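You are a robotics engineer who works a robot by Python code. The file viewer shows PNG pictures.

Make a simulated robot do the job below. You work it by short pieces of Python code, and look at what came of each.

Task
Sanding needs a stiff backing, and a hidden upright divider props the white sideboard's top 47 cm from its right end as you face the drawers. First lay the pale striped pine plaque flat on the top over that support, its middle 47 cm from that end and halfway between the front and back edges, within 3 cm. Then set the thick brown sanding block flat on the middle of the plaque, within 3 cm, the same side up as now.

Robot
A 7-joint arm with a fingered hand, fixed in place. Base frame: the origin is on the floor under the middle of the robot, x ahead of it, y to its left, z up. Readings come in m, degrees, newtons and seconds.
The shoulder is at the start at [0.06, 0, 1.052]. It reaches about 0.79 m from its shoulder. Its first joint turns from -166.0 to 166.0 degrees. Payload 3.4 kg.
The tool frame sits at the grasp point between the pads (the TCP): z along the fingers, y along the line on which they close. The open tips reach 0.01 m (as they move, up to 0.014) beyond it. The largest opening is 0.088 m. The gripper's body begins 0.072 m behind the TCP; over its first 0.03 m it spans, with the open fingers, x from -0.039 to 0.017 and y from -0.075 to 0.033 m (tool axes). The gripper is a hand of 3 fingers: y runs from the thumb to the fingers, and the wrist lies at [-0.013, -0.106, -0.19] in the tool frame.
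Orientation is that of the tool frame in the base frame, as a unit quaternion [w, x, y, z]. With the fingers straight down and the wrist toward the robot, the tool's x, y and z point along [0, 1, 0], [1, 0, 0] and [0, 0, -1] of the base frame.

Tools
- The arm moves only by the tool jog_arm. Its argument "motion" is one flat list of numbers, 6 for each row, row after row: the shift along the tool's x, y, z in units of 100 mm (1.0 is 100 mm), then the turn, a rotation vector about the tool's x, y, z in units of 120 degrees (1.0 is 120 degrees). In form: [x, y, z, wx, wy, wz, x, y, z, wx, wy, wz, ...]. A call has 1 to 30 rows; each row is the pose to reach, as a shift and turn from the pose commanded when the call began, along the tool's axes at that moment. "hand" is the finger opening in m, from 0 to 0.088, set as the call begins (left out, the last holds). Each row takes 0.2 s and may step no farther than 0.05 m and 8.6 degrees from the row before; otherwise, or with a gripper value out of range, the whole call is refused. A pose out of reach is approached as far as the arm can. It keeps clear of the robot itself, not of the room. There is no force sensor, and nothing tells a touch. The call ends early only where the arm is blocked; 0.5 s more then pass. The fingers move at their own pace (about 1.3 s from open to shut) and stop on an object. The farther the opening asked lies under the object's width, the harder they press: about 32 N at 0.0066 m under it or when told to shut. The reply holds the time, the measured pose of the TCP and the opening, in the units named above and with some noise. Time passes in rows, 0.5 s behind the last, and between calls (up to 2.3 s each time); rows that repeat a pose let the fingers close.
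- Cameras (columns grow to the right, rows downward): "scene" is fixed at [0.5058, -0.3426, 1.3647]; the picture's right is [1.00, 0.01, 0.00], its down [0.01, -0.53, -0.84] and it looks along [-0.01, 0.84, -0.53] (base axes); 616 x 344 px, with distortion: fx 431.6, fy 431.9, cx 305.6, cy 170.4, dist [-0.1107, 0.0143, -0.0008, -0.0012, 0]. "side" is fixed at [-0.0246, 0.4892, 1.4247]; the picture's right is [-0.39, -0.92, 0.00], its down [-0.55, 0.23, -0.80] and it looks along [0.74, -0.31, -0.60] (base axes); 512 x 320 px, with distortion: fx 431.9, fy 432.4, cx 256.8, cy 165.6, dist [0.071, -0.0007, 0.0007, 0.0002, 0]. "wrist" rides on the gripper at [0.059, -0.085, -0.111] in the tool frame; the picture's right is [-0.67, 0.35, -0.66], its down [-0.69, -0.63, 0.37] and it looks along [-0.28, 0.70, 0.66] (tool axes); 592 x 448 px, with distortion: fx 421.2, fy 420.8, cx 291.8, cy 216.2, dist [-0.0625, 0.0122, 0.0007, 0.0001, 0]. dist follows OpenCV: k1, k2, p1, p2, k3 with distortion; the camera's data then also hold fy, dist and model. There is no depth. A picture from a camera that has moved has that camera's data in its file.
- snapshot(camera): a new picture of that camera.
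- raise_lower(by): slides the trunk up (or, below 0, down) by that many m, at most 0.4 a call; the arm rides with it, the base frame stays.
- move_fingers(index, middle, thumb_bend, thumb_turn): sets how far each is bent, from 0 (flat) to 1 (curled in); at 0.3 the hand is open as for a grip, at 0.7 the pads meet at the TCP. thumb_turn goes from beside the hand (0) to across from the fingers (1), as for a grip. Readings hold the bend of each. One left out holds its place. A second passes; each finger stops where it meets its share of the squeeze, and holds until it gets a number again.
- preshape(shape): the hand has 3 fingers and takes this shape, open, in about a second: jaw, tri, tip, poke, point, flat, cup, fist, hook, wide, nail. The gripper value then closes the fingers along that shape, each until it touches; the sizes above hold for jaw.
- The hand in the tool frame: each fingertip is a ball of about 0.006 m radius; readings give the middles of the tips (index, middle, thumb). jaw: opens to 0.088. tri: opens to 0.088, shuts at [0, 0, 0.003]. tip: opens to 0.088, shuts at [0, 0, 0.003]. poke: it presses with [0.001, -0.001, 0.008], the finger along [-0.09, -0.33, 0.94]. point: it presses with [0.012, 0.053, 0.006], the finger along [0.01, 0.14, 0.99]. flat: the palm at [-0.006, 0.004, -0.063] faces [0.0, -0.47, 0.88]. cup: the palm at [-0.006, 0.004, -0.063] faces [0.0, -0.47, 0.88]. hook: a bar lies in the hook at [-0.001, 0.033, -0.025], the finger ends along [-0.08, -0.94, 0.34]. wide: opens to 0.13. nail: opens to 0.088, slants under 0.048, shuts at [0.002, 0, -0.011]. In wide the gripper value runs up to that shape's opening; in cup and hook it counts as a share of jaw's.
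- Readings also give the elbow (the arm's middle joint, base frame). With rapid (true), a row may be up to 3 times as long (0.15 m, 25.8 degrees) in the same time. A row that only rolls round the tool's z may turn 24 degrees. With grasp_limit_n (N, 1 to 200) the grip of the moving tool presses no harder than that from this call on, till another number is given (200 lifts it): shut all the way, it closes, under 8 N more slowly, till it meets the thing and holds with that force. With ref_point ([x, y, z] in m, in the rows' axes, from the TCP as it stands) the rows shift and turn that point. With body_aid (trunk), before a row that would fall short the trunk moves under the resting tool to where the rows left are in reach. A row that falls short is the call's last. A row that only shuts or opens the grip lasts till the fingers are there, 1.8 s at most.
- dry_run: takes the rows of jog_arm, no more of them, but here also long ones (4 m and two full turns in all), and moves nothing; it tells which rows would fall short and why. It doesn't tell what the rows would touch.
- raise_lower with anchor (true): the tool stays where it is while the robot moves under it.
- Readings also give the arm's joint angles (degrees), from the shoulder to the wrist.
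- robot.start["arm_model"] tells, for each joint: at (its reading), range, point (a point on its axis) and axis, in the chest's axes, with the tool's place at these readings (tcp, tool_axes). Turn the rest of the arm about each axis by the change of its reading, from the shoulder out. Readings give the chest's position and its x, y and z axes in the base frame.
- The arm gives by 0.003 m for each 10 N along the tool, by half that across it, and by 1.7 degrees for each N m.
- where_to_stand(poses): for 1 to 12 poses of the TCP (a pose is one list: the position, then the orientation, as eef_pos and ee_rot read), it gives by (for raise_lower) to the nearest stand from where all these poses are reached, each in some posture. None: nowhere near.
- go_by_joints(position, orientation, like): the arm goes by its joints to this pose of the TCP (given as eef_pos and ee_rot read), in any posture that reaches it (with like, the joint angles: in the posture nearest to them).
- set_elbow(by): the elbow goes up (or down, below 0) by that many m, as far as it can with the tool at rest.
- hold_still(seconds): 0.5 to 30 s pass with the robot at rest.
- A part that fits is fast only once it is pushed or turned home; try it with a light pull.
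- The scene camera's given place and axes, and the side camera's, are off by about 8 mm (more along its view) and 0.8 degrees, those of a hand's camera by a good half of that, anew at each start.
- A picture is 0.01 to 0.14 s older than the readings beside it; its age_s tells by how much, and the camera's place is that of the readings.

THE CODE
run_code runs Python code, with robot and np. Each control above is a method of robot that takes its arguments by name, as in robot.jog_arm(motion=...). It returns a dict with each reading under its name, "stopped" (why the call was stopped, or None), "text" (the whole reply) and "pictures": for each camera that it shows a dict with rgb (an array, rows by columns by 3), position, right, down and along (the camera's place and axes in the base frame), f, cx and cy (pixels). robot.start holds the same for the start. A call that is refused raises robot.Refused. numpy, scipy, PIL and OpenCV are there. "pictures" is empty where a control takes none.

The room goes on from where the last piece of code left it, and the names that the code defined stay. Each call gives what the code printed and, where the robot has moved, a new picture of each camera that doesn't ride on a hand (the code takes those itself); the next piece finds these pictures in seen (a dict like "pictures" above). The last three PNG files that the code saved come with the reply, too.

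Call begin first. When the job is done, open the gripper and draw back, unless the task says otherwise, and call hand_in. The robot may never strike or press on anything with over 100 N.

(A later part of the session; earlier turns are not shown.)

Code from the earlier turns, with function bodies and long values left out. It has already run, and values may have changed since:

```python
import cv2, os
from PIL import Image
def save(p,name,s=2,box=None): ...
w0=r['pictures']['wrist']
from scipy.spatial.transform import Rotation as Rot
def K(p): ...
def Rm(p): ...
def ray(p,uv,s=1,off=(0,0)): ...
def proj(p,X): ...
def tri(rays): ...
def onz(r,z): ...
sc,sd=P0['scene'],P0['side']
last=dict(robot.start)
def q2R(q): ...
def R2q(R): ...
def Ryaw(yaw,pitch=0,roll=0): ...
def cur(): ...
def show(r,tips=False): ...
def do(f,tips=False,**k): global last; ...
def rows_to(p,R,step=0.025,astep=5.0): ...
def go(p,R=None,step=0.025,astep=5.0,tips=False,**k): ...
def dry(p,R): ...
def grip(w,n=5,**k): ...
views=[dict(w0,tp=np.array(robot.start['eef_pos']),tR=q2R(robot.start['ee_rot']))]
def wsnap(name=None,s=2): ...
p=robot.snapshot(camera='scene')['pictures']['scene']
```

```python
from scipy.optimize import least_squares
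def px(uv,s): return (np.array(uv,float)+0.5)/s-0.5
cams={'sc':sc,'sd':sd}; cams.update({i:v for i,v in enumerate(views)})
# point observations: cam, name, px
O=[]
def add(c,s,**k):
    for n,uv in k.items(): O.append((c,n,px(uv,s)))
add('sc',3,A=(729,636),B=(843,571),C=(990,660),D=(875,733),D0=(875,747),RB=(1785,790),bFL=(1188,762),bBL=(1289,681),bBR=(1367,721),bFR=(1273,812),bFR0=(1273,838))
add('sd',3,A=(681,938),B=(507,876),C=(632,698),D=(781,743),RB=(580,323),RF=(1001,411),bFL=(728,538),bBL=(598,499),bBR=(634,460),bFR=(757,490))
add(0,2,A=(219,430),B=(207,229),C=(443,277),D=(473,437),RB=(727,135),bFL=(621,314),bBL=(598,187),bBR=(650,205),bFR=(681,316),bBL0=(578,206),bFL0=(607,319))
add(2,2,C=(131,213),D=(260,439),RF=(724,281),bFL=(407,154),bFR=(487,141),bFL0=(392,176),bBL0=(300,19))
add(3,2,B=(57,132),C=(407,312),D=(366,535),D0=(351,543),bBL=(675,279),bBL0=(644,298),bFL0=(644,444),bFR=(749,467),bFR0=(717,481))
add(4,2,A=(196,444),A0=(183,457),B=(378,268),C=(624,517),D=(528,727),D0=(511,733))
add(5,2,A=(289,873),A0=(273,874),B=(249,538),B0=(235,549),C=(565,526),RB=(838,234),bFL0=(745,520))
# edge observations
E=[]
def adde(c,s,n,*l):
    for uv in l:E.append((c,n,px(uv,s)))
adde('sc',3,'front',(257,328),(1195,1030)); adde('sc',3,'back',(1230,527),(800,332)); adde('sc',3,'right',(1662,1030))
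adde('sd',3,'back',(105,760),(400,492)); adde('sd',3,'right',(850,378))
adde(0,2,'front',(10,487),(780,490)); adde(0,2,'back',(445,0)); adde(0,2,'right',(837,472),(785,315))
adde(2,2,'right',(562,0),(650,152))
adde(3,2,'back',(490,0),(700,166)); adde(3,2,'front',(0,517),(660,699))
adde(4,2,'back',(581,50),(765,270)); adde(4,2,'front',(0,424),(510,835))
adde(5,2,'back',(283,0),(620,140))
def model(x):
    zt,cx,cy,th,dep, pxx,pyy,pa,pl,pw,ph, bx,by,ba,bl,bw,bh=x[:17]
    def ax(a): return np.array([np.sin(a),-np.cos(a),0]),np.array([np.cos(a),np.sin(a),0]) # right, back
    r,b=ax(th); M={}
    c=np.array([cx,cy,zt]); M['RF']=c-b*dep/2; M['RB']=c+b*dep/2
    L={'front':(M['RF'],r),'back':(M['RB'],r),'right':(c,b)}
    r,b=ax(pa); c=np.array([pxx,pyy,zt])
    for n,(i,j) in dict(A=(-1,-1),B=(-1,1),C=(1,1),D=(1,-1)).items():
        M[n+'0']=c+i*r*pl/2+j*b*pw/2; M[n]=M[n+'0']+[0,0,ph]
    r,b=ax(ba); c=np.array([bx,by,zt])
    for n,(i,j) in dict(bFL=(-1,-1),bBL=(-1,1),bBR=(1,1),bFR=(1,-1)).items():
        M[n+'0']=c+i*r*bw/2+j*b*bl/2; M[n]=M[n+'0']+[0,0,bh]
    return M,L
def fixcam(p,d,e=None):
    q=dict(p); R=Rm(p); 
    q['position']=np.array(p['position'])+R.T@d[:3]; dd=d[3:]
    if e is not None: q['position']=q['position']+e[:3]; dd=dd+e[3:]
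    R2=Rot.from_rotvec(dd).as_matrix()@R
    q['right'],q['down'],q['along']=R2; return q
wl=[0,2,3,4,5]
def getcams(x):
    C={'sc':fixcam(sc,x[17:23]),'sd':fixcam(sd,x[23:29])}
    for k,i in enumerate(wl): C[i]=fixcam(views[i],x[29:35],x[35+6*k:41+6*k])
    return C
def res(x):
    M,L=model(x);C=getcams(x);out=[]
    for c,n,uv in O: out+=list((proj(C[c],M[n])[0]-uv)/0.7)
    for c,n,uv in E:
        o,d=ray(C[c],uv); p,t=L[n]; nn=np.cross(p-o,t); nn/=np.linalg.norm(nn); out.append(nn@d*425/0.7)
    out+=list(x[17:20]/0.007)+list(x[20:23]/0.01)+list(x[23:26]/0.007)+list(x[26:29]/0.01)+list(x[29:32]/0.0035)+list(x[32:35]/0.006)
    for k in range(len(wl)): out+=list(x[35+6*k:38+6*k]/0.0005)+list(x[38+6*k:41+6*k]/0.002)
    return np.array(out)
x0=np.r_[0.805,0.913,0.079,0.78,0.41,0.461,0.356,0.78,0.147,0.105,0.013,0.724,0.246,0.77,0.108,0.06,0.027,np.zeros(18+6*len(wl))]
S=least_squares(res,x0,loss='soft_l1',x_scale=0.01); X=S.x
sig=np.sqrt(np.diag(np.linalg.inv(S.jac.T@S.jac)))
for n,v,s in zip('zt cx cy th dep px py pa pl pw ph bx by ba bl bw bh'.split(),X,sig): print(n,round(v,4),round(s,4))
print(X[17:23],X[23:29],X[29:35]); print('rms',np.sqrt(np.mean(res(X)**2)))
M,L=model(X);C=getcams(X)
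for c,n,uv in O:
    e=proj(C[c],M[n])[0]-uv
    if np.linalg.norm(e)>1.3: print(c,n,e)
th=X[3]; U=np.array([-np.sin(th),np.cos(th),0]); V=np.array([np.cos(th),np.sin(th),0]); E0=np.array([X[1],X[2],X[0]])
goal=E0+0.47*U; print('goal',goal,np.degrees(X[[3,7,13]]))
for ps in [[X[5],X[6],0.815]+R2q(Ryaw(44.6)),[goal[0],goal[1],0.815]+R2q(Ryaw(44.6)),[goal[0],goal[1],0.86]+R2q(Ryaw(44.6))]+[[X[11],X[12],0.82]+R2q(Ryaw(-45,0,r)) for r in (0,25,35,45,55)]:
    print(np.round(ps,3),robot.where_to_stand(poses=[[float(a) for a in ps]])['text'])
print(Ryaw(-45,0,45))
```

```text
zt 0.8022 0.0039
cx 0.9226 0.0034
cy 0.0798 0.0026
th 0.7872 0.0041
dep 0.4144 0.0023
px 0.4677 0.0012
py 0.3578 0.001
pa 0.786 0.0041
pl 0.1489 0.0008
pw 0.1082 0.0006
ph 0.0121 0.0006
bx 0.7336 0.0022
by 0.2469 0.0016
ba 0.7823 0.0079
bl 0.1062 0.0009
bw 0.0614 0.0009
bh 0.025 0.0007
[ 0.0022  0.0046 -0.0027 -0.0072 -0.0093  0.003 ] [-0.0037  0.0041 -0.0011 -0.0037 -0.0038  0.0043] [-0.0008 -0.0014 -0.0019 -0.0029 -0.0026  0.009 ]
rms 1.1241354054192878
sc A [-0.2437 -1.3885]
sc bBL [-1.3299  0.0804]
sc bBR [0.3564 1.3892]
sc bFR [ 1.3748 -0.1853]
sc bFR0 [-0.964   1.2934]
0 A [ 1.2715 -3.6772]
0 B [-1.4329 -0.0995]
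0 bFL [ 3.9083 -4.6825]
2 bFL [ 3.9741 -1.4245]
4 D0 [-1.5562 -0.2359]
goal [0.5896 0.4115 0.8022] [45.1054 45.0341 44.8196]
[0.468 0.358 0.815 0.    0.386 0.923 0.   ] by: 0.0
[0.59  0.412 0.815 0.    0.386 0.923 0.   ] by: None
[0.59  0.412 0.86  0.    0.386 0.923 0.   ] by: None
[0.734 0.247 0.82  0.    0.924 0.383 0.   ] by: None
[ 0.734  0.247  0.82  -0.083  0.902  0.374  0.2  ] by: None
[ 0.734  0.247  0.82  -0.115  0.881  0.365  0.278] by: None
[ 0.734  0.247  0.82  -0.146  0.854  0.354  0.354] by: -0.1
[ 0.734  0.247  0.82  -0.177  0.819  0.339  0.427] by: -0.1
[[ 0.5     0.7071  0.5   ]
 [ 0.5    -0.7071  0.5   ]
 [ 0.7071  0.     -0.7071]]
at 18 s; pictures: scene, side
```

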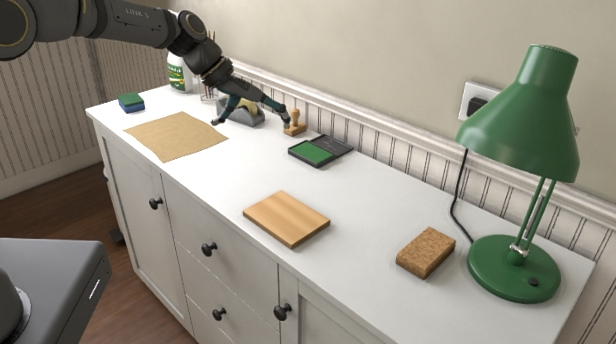

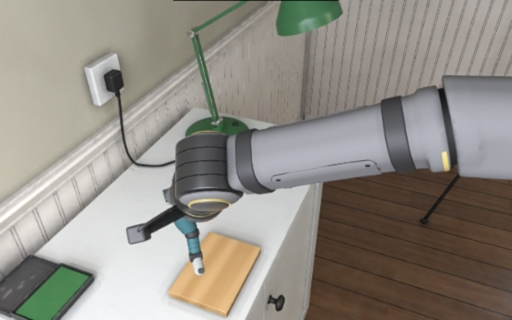

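```python
def wts(p,R): return robot.where_to_stand(poses=[[float(a) for a in list(p)+R2q(R)]])['text']
for pitch in (0,-2,-3,-5):
    R=Ryaw(45,pitch)
    print('pitch',pitch,R[:,2],[ (s,wts(goal-V*s+[0,0,0.008],R)) for s in (0,0.005,0.01,0.02,0.03)])
dry(goal+[0,0,0.03],Ryaw(45))
dry(goal+[0,0,0.01],Ryaw(45,-2))
```

```text
pitch 0 [ 0.  0. -1.] [(0, 'by: None'), (0.005, 'by: None'), (0.01, 'by: None'), (0.02, 'by: None'), (0.03, 'by: 0.0')]
pitch -2 [ 0.0247  0.0247 -0.9994] [(0, 'by: None'), (0.005, 'by: None'), (0.01, 'by: None'), (0.02, 'by: 0.0'), (0.03, 'by: 0.0')]
pitch -3 [ 0.037   0.037  -0.9986] [(0, 'by: None'), (0.005, 'by: None'), (0.01, 'by: None'), (0.02, 'by: 0.0'), (0.03, 'by: 0.0')]
pitch -5 [ 0.0616  0.0616 -0.9962] [(0, 'by: None'), (0.005, 'by: None'), (0.01, 'by: -0.1'), (0.02, 'by: 0.0'), (0.03, 'by: 0.0')]
every row is in reach
fingertips at the last pose, as now bent (base frame): [[0.635, 0.465, 0.842], [0.646, 0.456, 0.841], [0.538, 0.363, 0.843]]
every row is in reach
fingertips at the last pose, as now bent (base frame): [[0.635, 0.465, 0.825], [0.645, 0.456, 0.824], [0.538, 0.363, 0.821]]
at 18 s; pictures: scene, side
```

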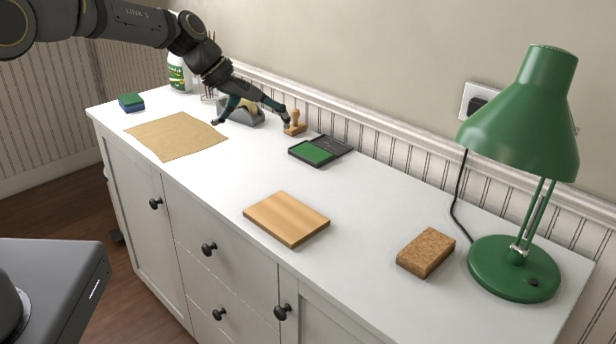

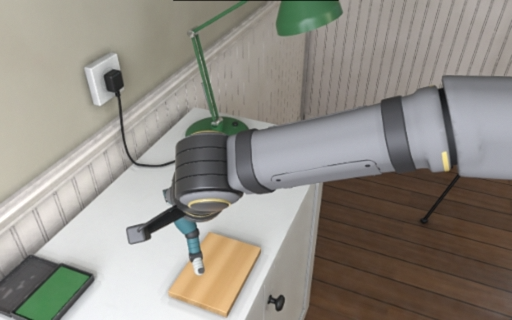

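```python
pc=np.array([X[5],X[6],0.])
go(pc-0.05*V+0.03*U+[0,0,0.90],Ryaw(30)); do(robot.hold_still,seconds=0.5); wsnap('a.png')
go(pc-0.06*V+[0,0,0.86],Ryaw(45,-1)); do(robot.hold_still,seconds=0.5); wsnap('b.png')
go(pc+[0,0,0.85],Ryaw(45,-1)); do(robot.hold_still,seconds=0.5,tips=True); wsnap('c.png')
```

```text
t 20.0 stopped None pos [0.4115, 0.3462, 0.8975] q [-0.002, 0.5, 0.866, 0.004] w 0.1294 J [-53.3, 23.9, -7.9, 109.7, -32.4, 12.4, 46.8] elb [0.1435, 0.1052, 1.2774] chest z 1.0526
t 20.5 stopped None pos [0.4114, 0.3461, 0.8974] q [-0.002, 0.5, 0.866, 0.003] w 0.1294 J [-53.2, 23.9, -7.8, 109.7, -32.3, 12.5, 46.7] elb [0.1461, 0.1073, 1.2744] chest z 1.0526
view 6
t 21.8 stopped None pos [0.4247, 0.3134, 0.859] q [0.004, 0.383, 0.924, 0.006] w 0.1294 J [-22.4, 28.6, 16.7, 112.9, -34.1, 2.6, 23.0] elb [0.1983, 0.0686, 1.2674] chest z 1.052
t 22.3 stopped None pos [0.4248, 0.3135, 0.8591] q [0.002, 0.382, 0.924, 0.005] w 0.1294 J [-22.3, 28.6, 16.8, 112.9, -34.1, 2.6, 23.0] elb [0.1982, 0.0645, 1.2648] chest z 1.052
view 7
t 23.5 stopped None pos [0.469, 0.3567, 0.8511] q [0.004, 0.381, 0.924, 0.01] w 0.1294 J [-24.1, 40.3, 18.0, 96.2, -34.2, 8.4, 21.3] elb [0.2302, 0.0878, 1.2312] chest z 1.052
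t 24.0 stopped None pos [0.4689, 0.3567, 0.8514] q [0.004, 0.382, 0.924, 0.011] w 0.1294 J [-24.2, 40.2, 17.9, 96.3, -34.2, 8.3, 21.4] elb [0.2326, 0.0918, 1.2296] chest z 1.052
   tips [[0.0048, 0.0707, -0.0119], [-0.0082, 0.0709, -0.0108], [0.0007, -0.0708, -0.0132]] bend [0.13, 0.15, 0.0, 1.0]
view 8
at 24 s; pictures: scene, side, a.png, b.png, c.png
```

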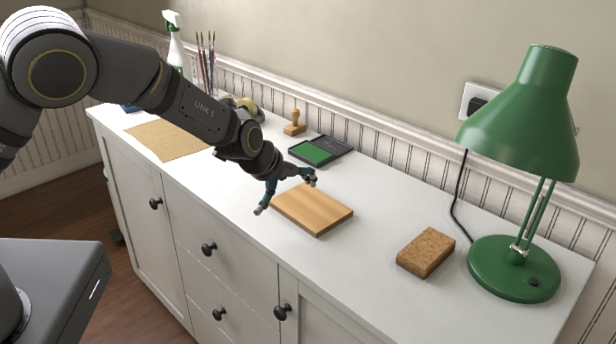

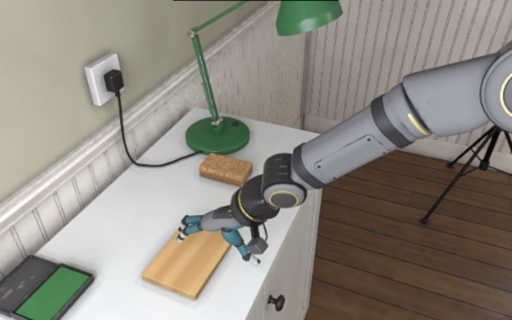

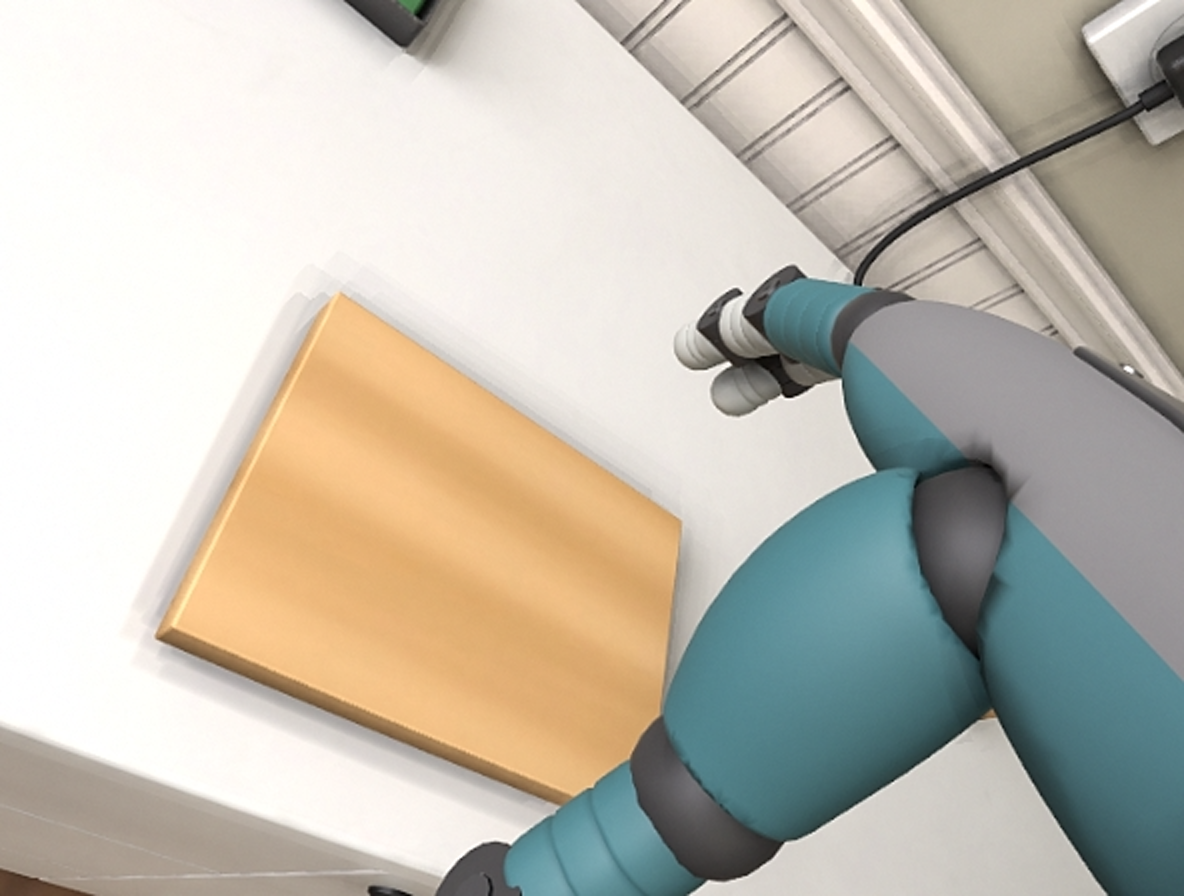

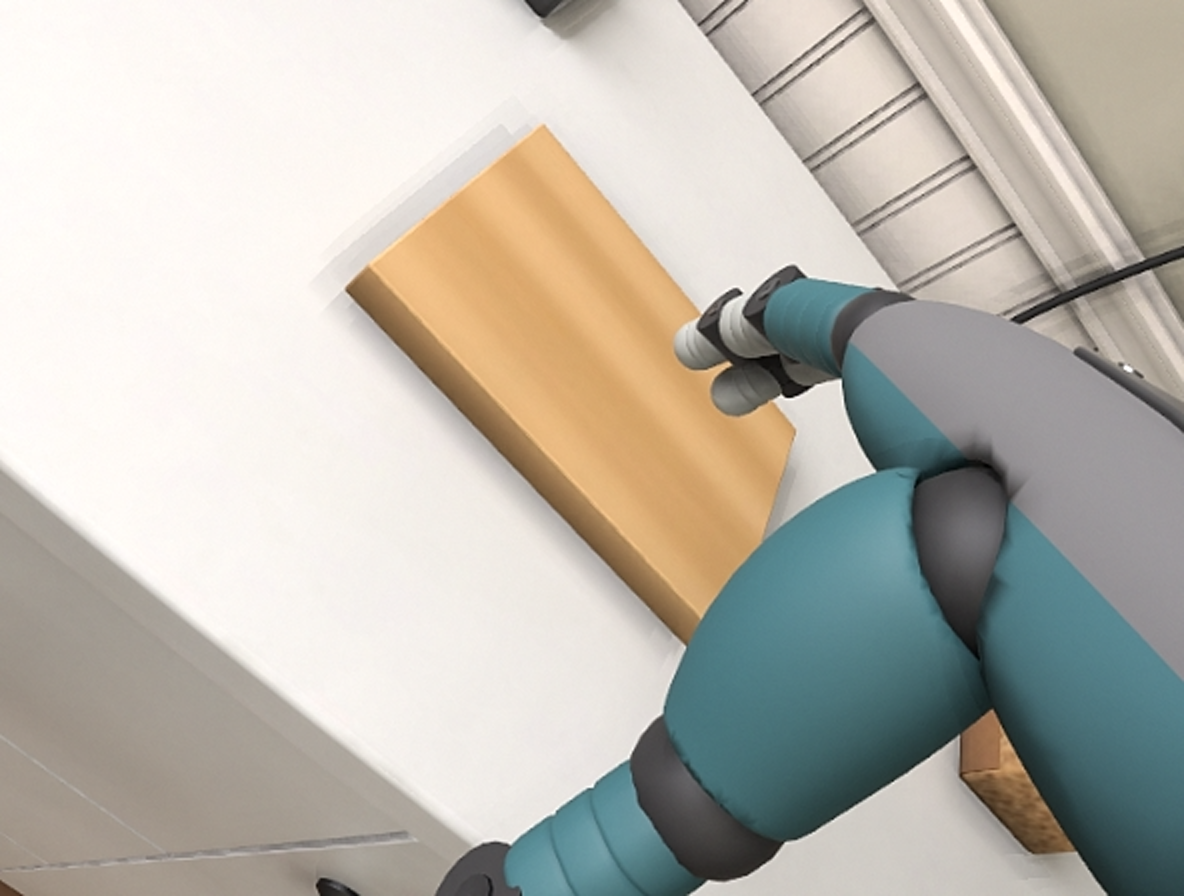

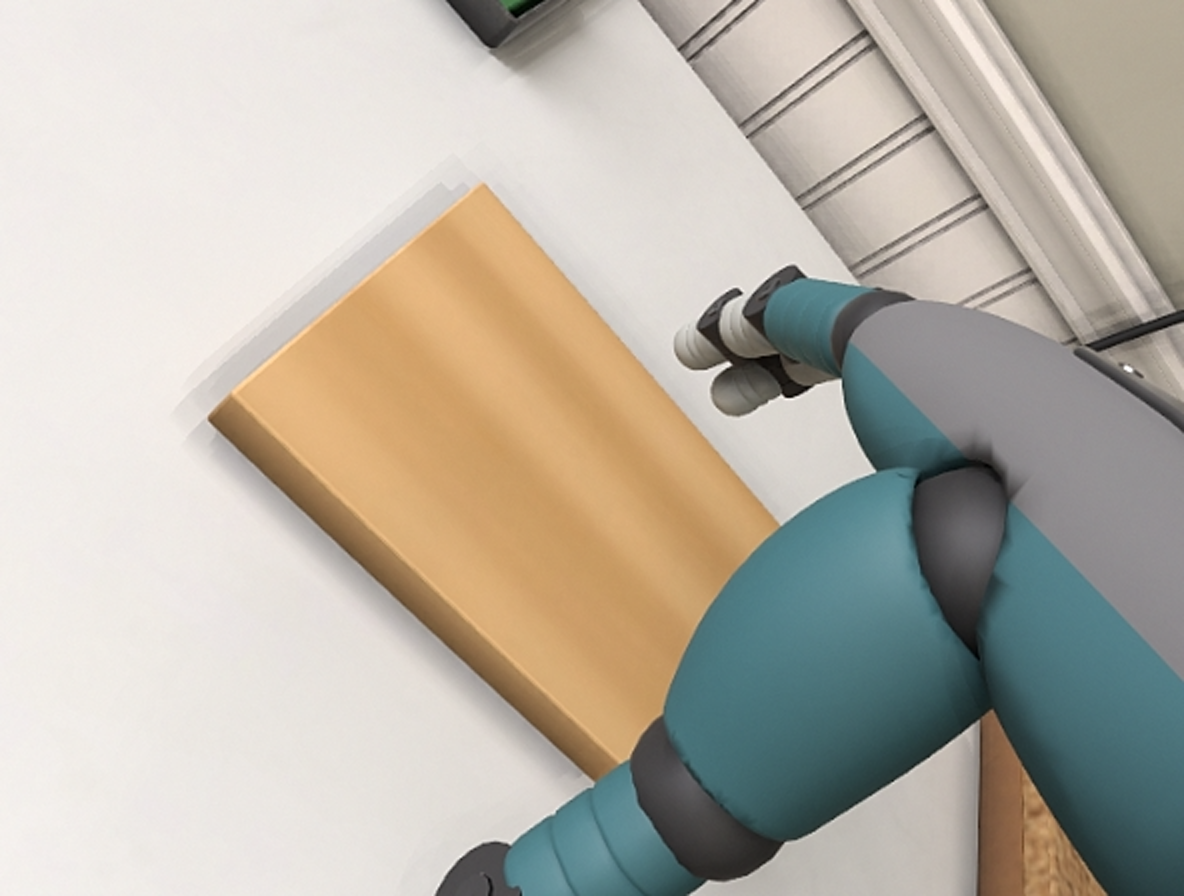

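```python
def overlay(p,M,s=2,extra=[]):
    im=cv2.resize(np.ascontiguousarray(p['rgb']),None,fx=s,fy=s,interpolation=cv2.INTER_CUBIC)
    for names,col in [(['A','B','C','D'],(255,0,0)),(['bFL','bBL','bBR','bFR'],(0,0,255))]:
        P=np.array([M[n] for n in names])
        if np.all((P-p['position'])@p['along']>0.02):
            uv=(proj(p,P)+0.5)*s-0.5
            cv2.polylines(im,[np.round(uv).astype(np.int32)],True,col,1,cv2.LINE_AA)
    for e in extra:
        uv=(proj(p,e)[0]+0.5)*s-0.5; cv2.circle(im,tuple(np.round(uv).astype(int).tolist()),4,(255,0,255),1,cv2.LINE_AA)
    return im
ims=[overlay(fixcam(views[i],X[29:35]),M,1) for i in (5,6,7,8)]
Image.fromarray(np.vstack([np.hstack(ims[:2]),np.hstack(ims[2:])])).save('a.png')
p,R=cur(); tips=[p+R@np.array(t) for t in last['fingertips']]; print(tips)
Image.fromarray(overlay(fixcam(seen['scene'],X[17:23]),M,3,tips)).save('b.png')
Image.fromarray(overlay(fixcam(seen['side'],X[23:29]),M,3,tips)).save('c.png')
```

```text
[array([0.5152, 0.4099, 0.865 ]), array([0.5246, 0.4009, 0.8638]), array([0.4182, 0.3068, 0.8629])]
at 24 s; pictures: a.png, b.png, c.png
```

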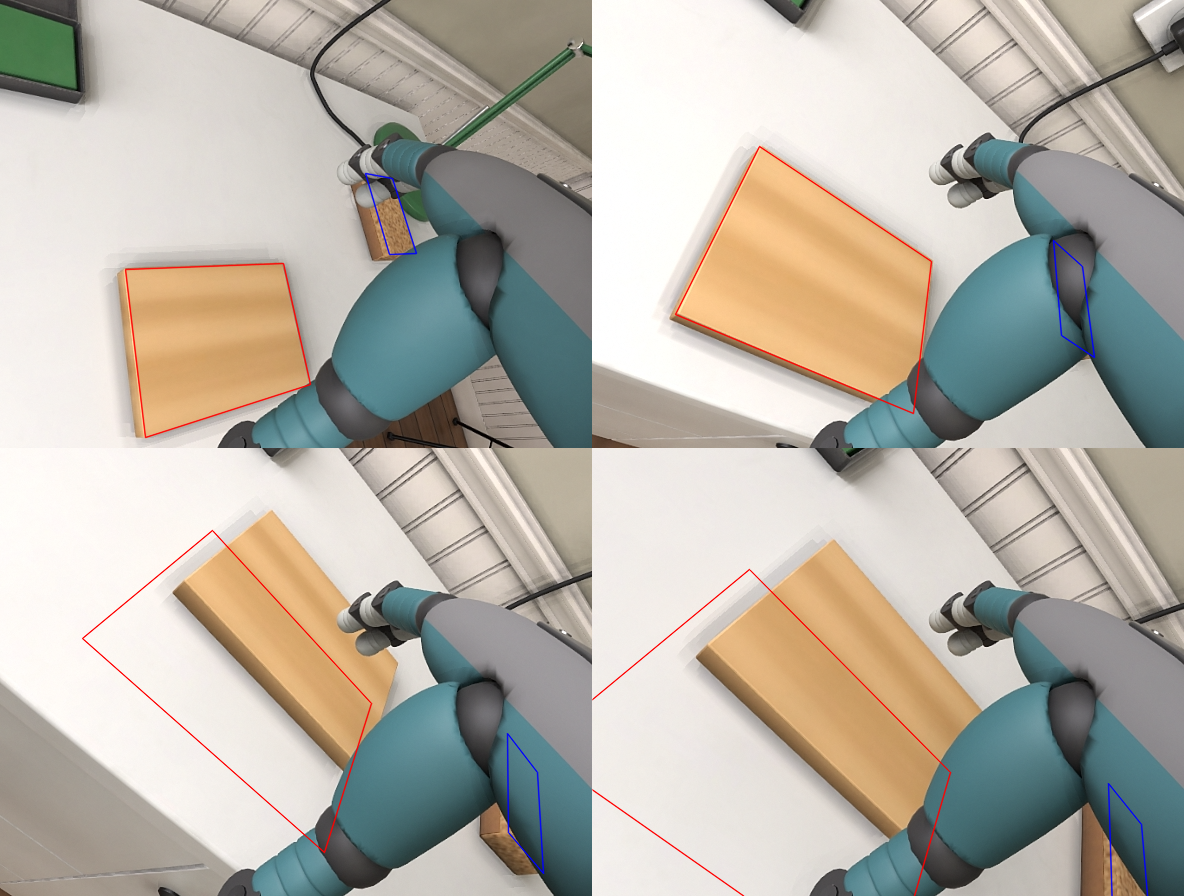

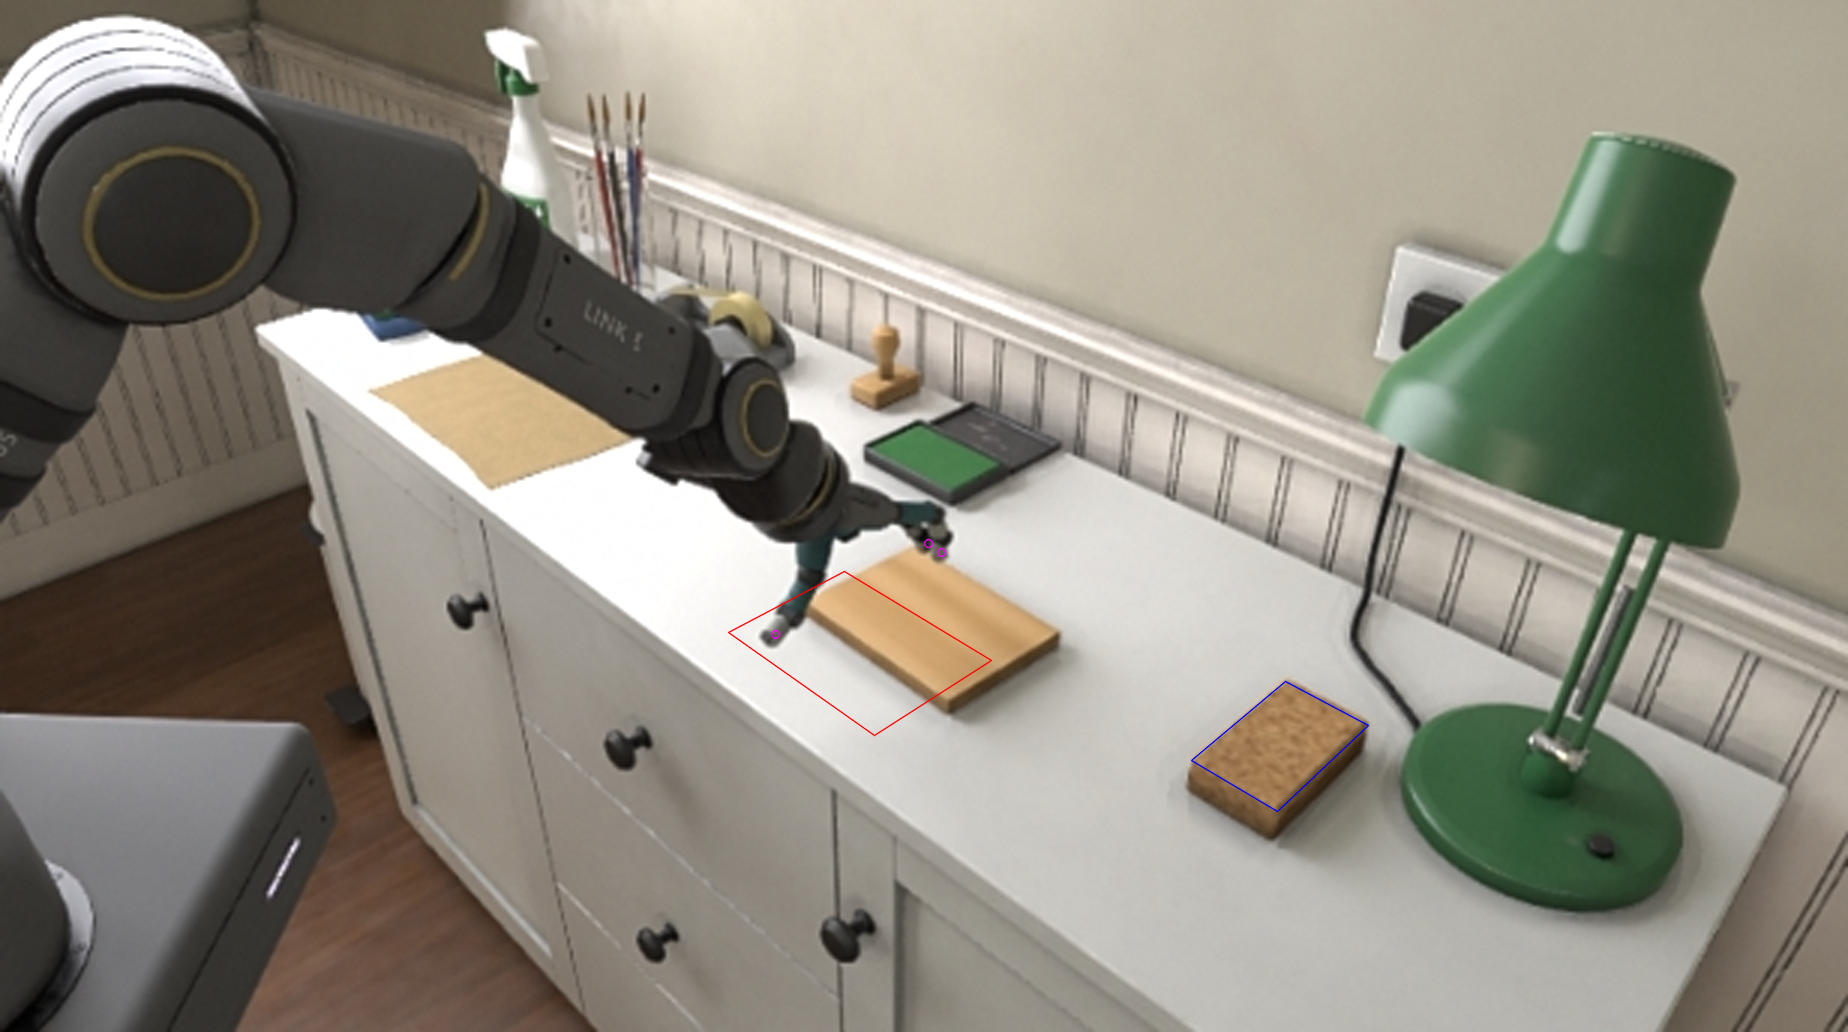

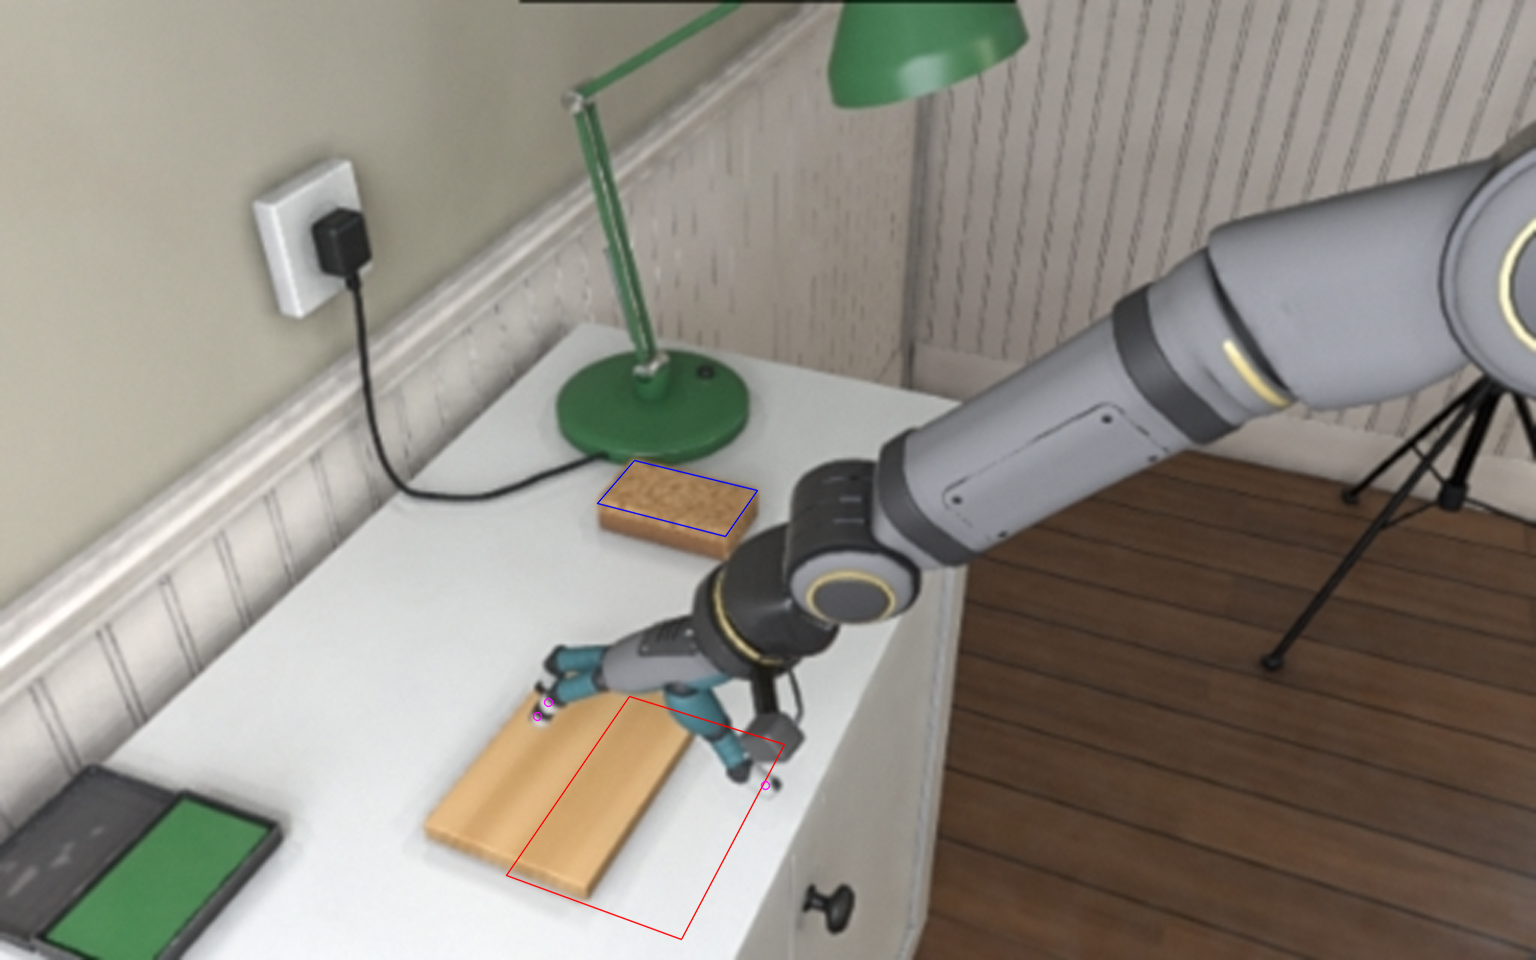

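```python
O=[o for o in O if not ((o[0],o[1]) in [(0,'bFL'),(2,'bFL'),(0,'A')])]
add(6,2,A=(171,629),A0=(156,638),B=(339,291),C=(682,520))
add(7,2,nA=(371,264),nA0=(345,289),nB=(544,124),nC=(796,431),bFL0=(960,775))
add(8,2,nA=(234,394),nA0=(207,418),nB=(485,183))
add('sc',3,nC=(1060,633),nD=(951,701),nD0=(951,714))
add('sd',3,nB=(425,825),nA=(589,889))
adde(6,2,'back',(577,0),(850,273)); adde(7,2,'back',(680,0),(900,285)); adde(8,2,'back',(639,0),(855,275))
adde(6,2,'front',(0,720)); adde(7,2,'front',(0,460),(480,840))
# inkpad corner (bottom) as a free point
add(4,2,ink=(481,122)); add(5,2,ink=(155,207)); add(6,2,ink=(405,47)); add(7,2,ink=(543,17)); add(8,2,ink=(492,48)); add(0,2,ink=(147,27)); add('sc',3,ink=(951,505))
wl=[0,2,3,4,5,6,7,8]
model0=model
def rect(c,a,l,w,h,pre=''):
    r,b=np.array([np.sin(a),-np.cos(a),0]),np.array([np.cos(a),np.sin(a),0]); M={}
    for n,(i,j) in dict(A=(-1,-1),B=(-1,1),C=(1,1),D=(1,-1)).items():
        M[pre+n+'0']=np.array(c)+i*r*l/2+j*b*w/2; M[pre+n]=M[pre+n+'0']+[0,0,h]
    return M
def model(x):
    M,L=model0(x); M.update(rect([x[-6],x[-5],x[0]],x[-4],x[8],x[9],x[10],'n')); M['ink']=x[-3:]; return M,L
res0=res
tipobs=[(np.array([0.0048,0.0712,-0.0128]),px((692,347),2)),(np.array([-0.009,0.071,-0.011]),px((732,394),2))]
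def res(x):
    out=list(res0(x)); c=fixcam(views[8],x[29:35])
    for t,uv in tipobs: out+=list((proj(c,views[8]['tp']+views[8]['tR']@t)[0]-uv)/3)
    return np.array(out)
x0=np.r_[X[:35],np.zeros(6*len(wl)),0.505,0.395,0.78,0.53,0.55,0.803]
S=least_squares(res,x0,loss='soft_l1',x_scale=0.01); X=S.x
sig=np.sqrt(np.diag(np.linalg.inv(S.jac.T@S.jac)))
for n,v,s in zip('zt cx cy th dep px py pa pl pw ph bx by ba bl bw bh'.split(),X,sig): print(n,round(v,4),round(s,4))
print('new',X[-6:],np.degrees(X[-4]),sig[-6:])
print(X[17:23],X[23:29],X[29:35]); print('rms',np.sqrt(np.mean(res(X)**2)),res(X)[-4:])
M,L=model(X);C=getcams(X)
for c,n,uv in O:
    e=proj(C[c],M[n])[0]-uv
    if np.linalg.norm(e)>1.3: print(c,n,e)
th=X[3]; U=np.array([-np.sin(th),np.cos(th),0]); V=np.array([np.cos(th),np.sin(th),0]); E0=np.array([X[1],X[2],X[0]])
goal=E0+0.47*U; print('goal',goal)
do(robot.hold_still,seconds=2)
Mn=dict(M); Mn.update({k:M['n'+k] for k in 'ABCD'})
Image.fromarray(overlay(fixcam(wsnap(),X[29:35]),Mn,2)).save('a.png')
```

```text
zt 0.8044 0.0018
cx 0.9242 0.0029
cy 0.081 0.0023
th 0.7851 0.0038
dep 0.415 0.0019
px 0.4691 0.001
py 0.3599 0.0008
pa 0.7846 0.0038
pl 0.1489 0.0006
pw 0.1085 0.0005
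ph 0.0127 0.0004
bx 0.7352 0.0018
by 0.2484 0.0014
ba 0.7822 0.0072
bl 0.1063 0.0008
bw 0.0607 0.0008
bh 0.0258 0.0006
new [0.5193 0.3942 0.7479 0.539  0.5612 0.8053] 42.85344016030886 [0.0012 0.001  0.0048 0.0015 0.0013 0.0018]
[-0.0002  0.0006 -0.0024 -0.0063 -0.0134  0.0026] [-0.0066  0.0018 -0.002  -0.0039 -0.0046  0.0019] [-0.0002 -0.0045 -0.0032 -0.0026 -0.0029  0.0074]
rms 0.7911185449258598 [ 0.4626 -0.6846 -1.0338 -0.7402]
sc A [-0.2628 -1.4331]
sc bFL [ 1.4672 -0.5843]
sc bFR [ 1.667  -0.3594]
sc bFR0 [-0.7777  1.4208]
0 B [-1.381  -0.3276]
4 D0 [-1.9017 -0.1097]
6 A [ 0.8669 -1.3778]
goal [0.5919 0.4135 0.8044]
t 26.0 stopped None pos [0.469, 0.3567, 0.8515] q [0.004, 0.382, 0.924, 0.011] w 0.1294 J [-24.2, 40.2, 17.9, 96.3, -34.2, 8.2, 21.4] elb [0.2326, 0.0918, 1.2296] chest z 1.052
view 9
at 26 s; pictures: scene, side, a.png
```

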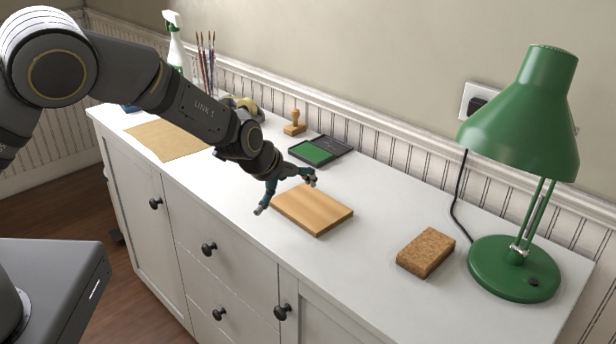

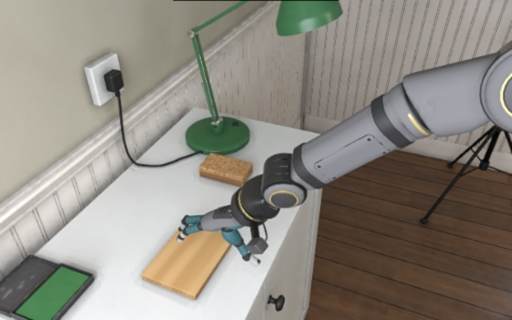

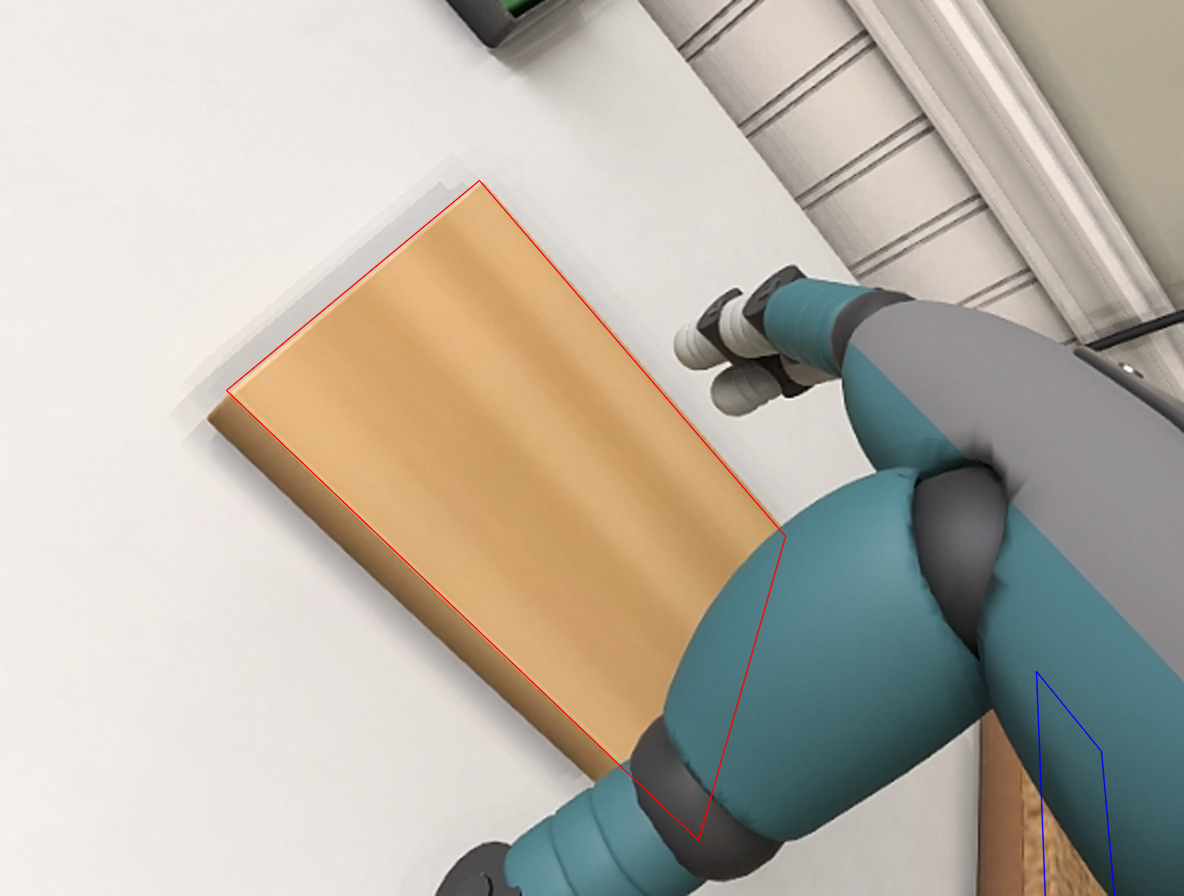

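```python
pc=np.array([X[-6],X[-5],0.]); pa=np.degrees(X[-4]); zt=X[0]
Rg=Ryaw(pa,-0.5)
go(pc+[0,0,0.85],Rg,step=0.015)
go(pc+[0,0,0.825],Rg,step=0.008,hand=0.126)
do(robot.hold_still,seconds=0.5,tips=True)
def tipsW():
    p,R=cur(); return np.array([p+R@np.array(t) for t in last['fingertips']])
print(tipsW())
Image.fromarray(overlay(fixcam(wsnap(),X[29:35]),Mn,2)).save('a.png')
def crops(M,name='b.png',b1=(230,130,410,260),b2=(110,170,290,320),extra=[]):
    a=overlay(fixcam(robot.snapshot(camera='scene')['pictures']['scene'],X[17:23]),M,5,extra)[b1[1]*5:b1[3]*5,b1[0]*5:b1[2]*5]
    b=overlay(fixcam(robot.snapshot(camera='side')['pictures']['side'],X[23:29]),M,5,extra)[b2[1]*5:b2[3]*5,b2[0]*5:b2[2]*5]
    H=max(a.shape[0],b.shape[0]); pad=lambda i:np.pad(i,((0,H-i.shape[0]),(0,0),(0,0)))
    Image.fromarray(np.hstack([pad(a),pad(b)])).save(name)
crops(Mn)
```

```text
t 27.5 stopped None pos [0.5188, 0.3949, 0.8493] q [0.002, 0.403, 0.915, 0.001] w 0.1294 J [-25.4, 53.0, 21.0, 73.7, -32.9, 20.2, 17.7] elb [0.2596, 0.1099, 1.1838] chest z 1.052
t 28.7 stopped None pos [0.52, 0.3933, 0.8252] q [0.0, 0.399, 0.917, 0.004] w 0.1255 J [-25.7, 55.7, 19.9, 73.7, -33.4, 17.0, 17.7] elb [0.2665, 0.1112, 1.1744] chest z 1.052
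t 29.2 stopped None pos [0.5202, 0.3933, 0.8252] q [0.001, 0.399, 0.917, 0.005] w 0.1255 J [-25.7, 55.7, 19.9, 73.7, -33.4, 17.0, 17.8] elb [0.2665, 0.1112, 1.1744] chest z 1.052
   tips [[0.0047, 0.0679, -0.01], [-0.0086, 0.0688, -0.009], [-0.0003, -0.0691, -0.0105]] bend [0.15, 0.17, 0.0, 1.0]
[[0.5666 0.4429 0.8359]
 [0.5763 0.4338 0.8349]
 [0.4698 0.3459 0.835 ]]
view 10
at 29 s; pictures: scene, side, a.png, b.png
```

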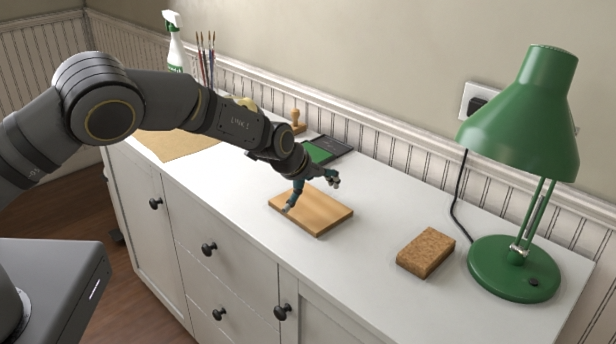

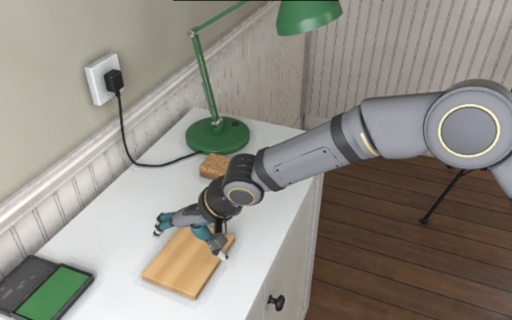

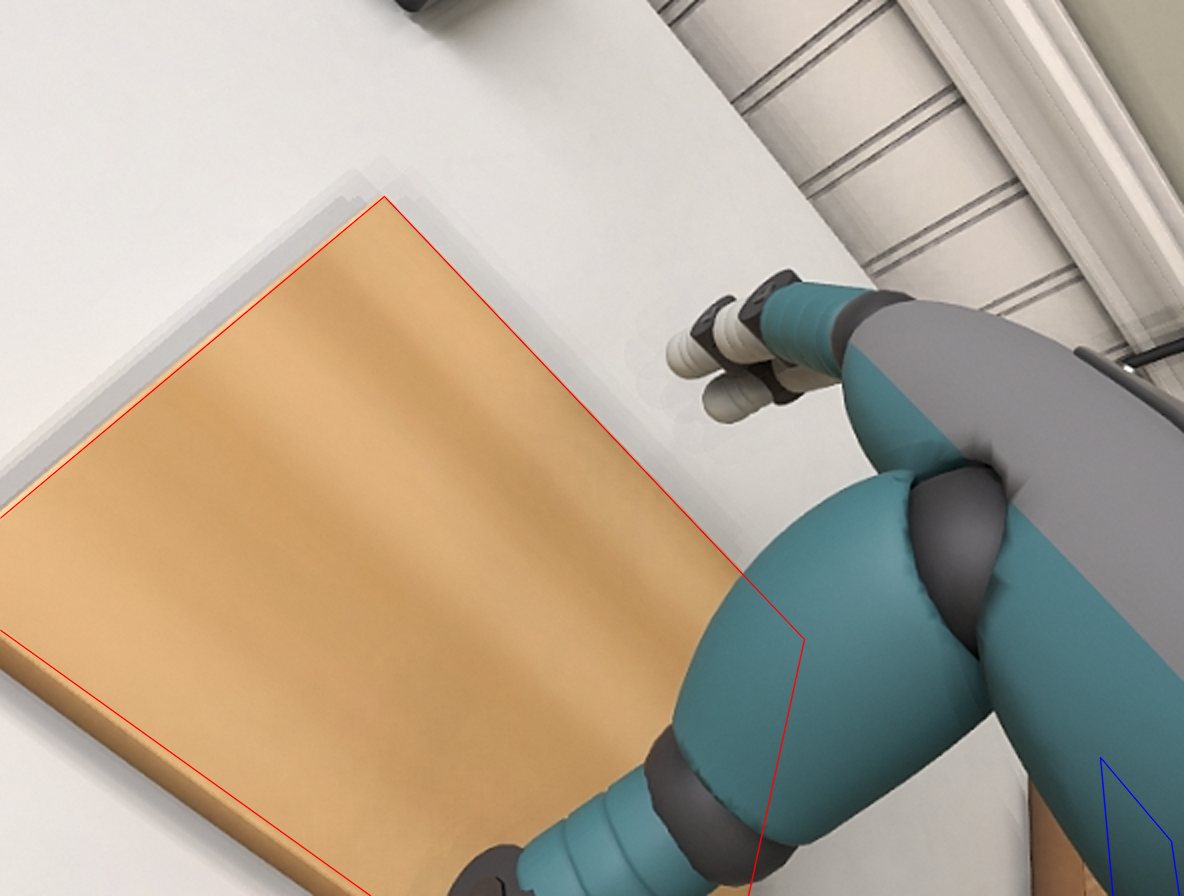

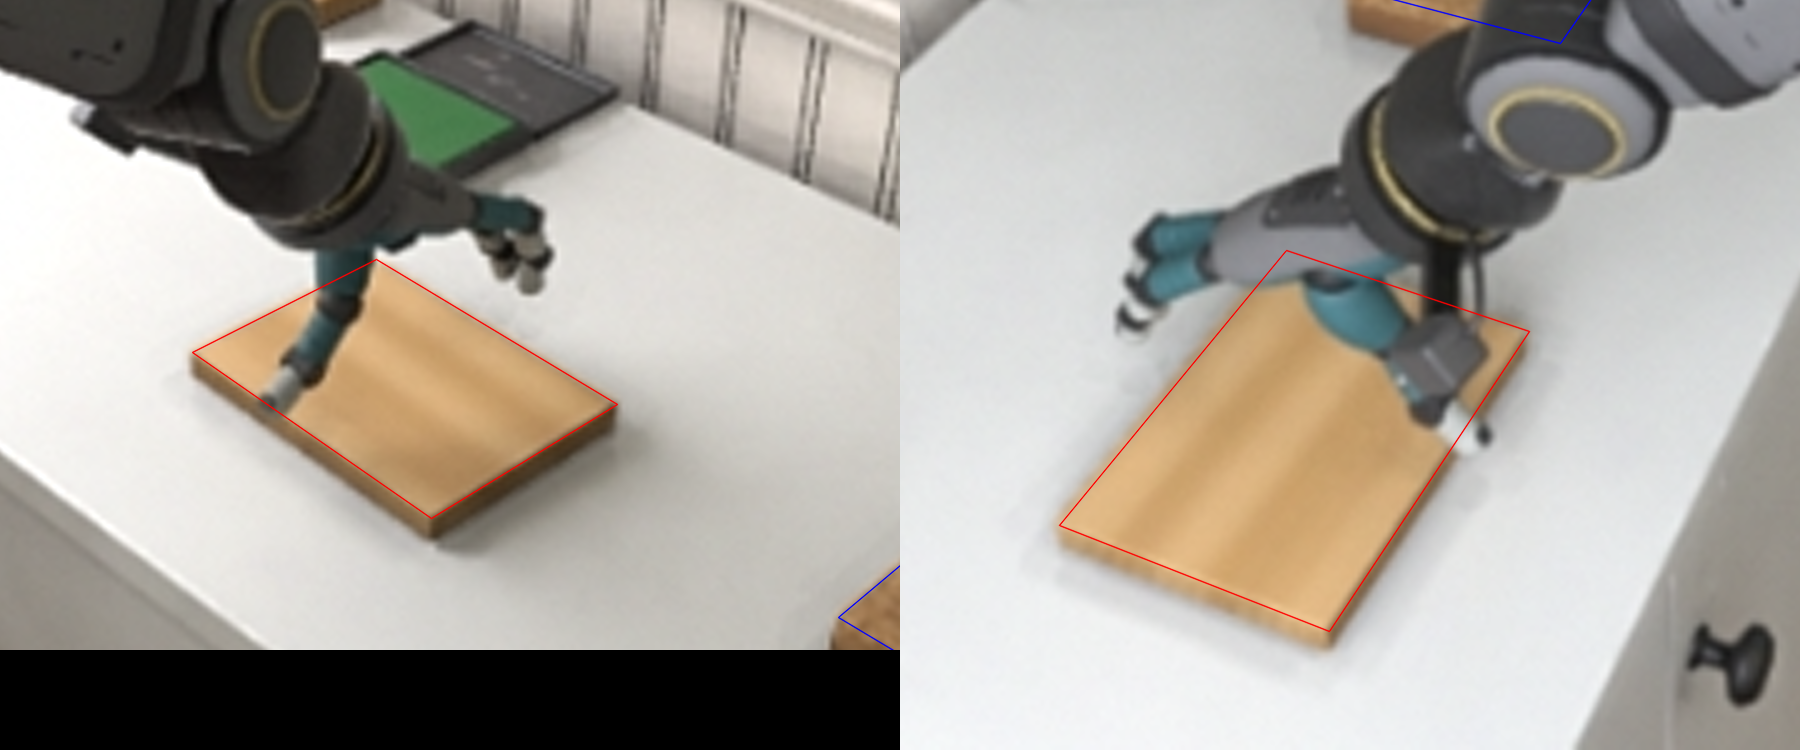

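```python
go(pc+[0,0,0.812],Rg,step=0.005)
go(pc+[0,0,0.8073],Rg,step=0.003,tips=True); print(tipsW())
Image.fromarray(overlay(fixcam(wsnap(),X[29:35]),Mn,2)).save('a.png')
grip(0.09,n=7,grasp_limit_n=14); print(tipsW())
Image.fromarray(overlay(fixcam(wsnap(),X[29:35]),Mn,2)).save('c.png')
crops(Mn)
```

```text
t 30.6 stopped None pos [0.5181, 0.3956, 0.8122] q [0.001, 0.399, 0.917, 0.005] w 0.1255 J [-26.8, 57.3, 18.6, 73.2, -33.7, 15.5, 18.6] elb [0.2659, 0.1182, 1.1641] chest z 1.052
t 31.4 stopped None pos [0.5197, 0.393, 0.8081] q [0.001, 0.399, 0.917, 0.005] w 0.1255 J [-26.8, 57.8, 18.3, 73.2, -33.8, 15.0, 18.6] elb [0.2668, 0.114, 1.1632] chest z 1.052
   tips [[0.0047, 0.0679, -0.01], [-0.0086, 0.0688, -0.009], [-0.0003, -0.0691, -0.0105]] bend [0.15, 0.17, 0.0, 1.0]
[[0.5661 0.4426 0.8188]
 [0.5758 0.4335 0.8178]
 [0.4693 0.3456 0.8179]]
view 11
t 33.6 stopped None pos [0.5184, 0.3954, 0.8093] q [0.004, 0.398, 0.917, 0.004] w 0.1058 J [-27.3, 57.6, 17.8, 73.2, -33.9, 15.1, 18.9] elb [0.2666, 0.117, 1.1604] chest z 1.052
   tips [[0.0046, 0.0579, -0.003], [-0.0088, 0.0569, -0.0001], [0.0001, -0.0597, -0.0041]] bend [0.24, 0.25, 0.0, 1.0]
[[0.5575 0.4383 0.8129]
 [0.566  0.4278 0.81  ]
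 [0.4747 0.3547 0.8128]]
view 12
at 34 s; pictures: scene, side, a.png, c.png, b.png
```

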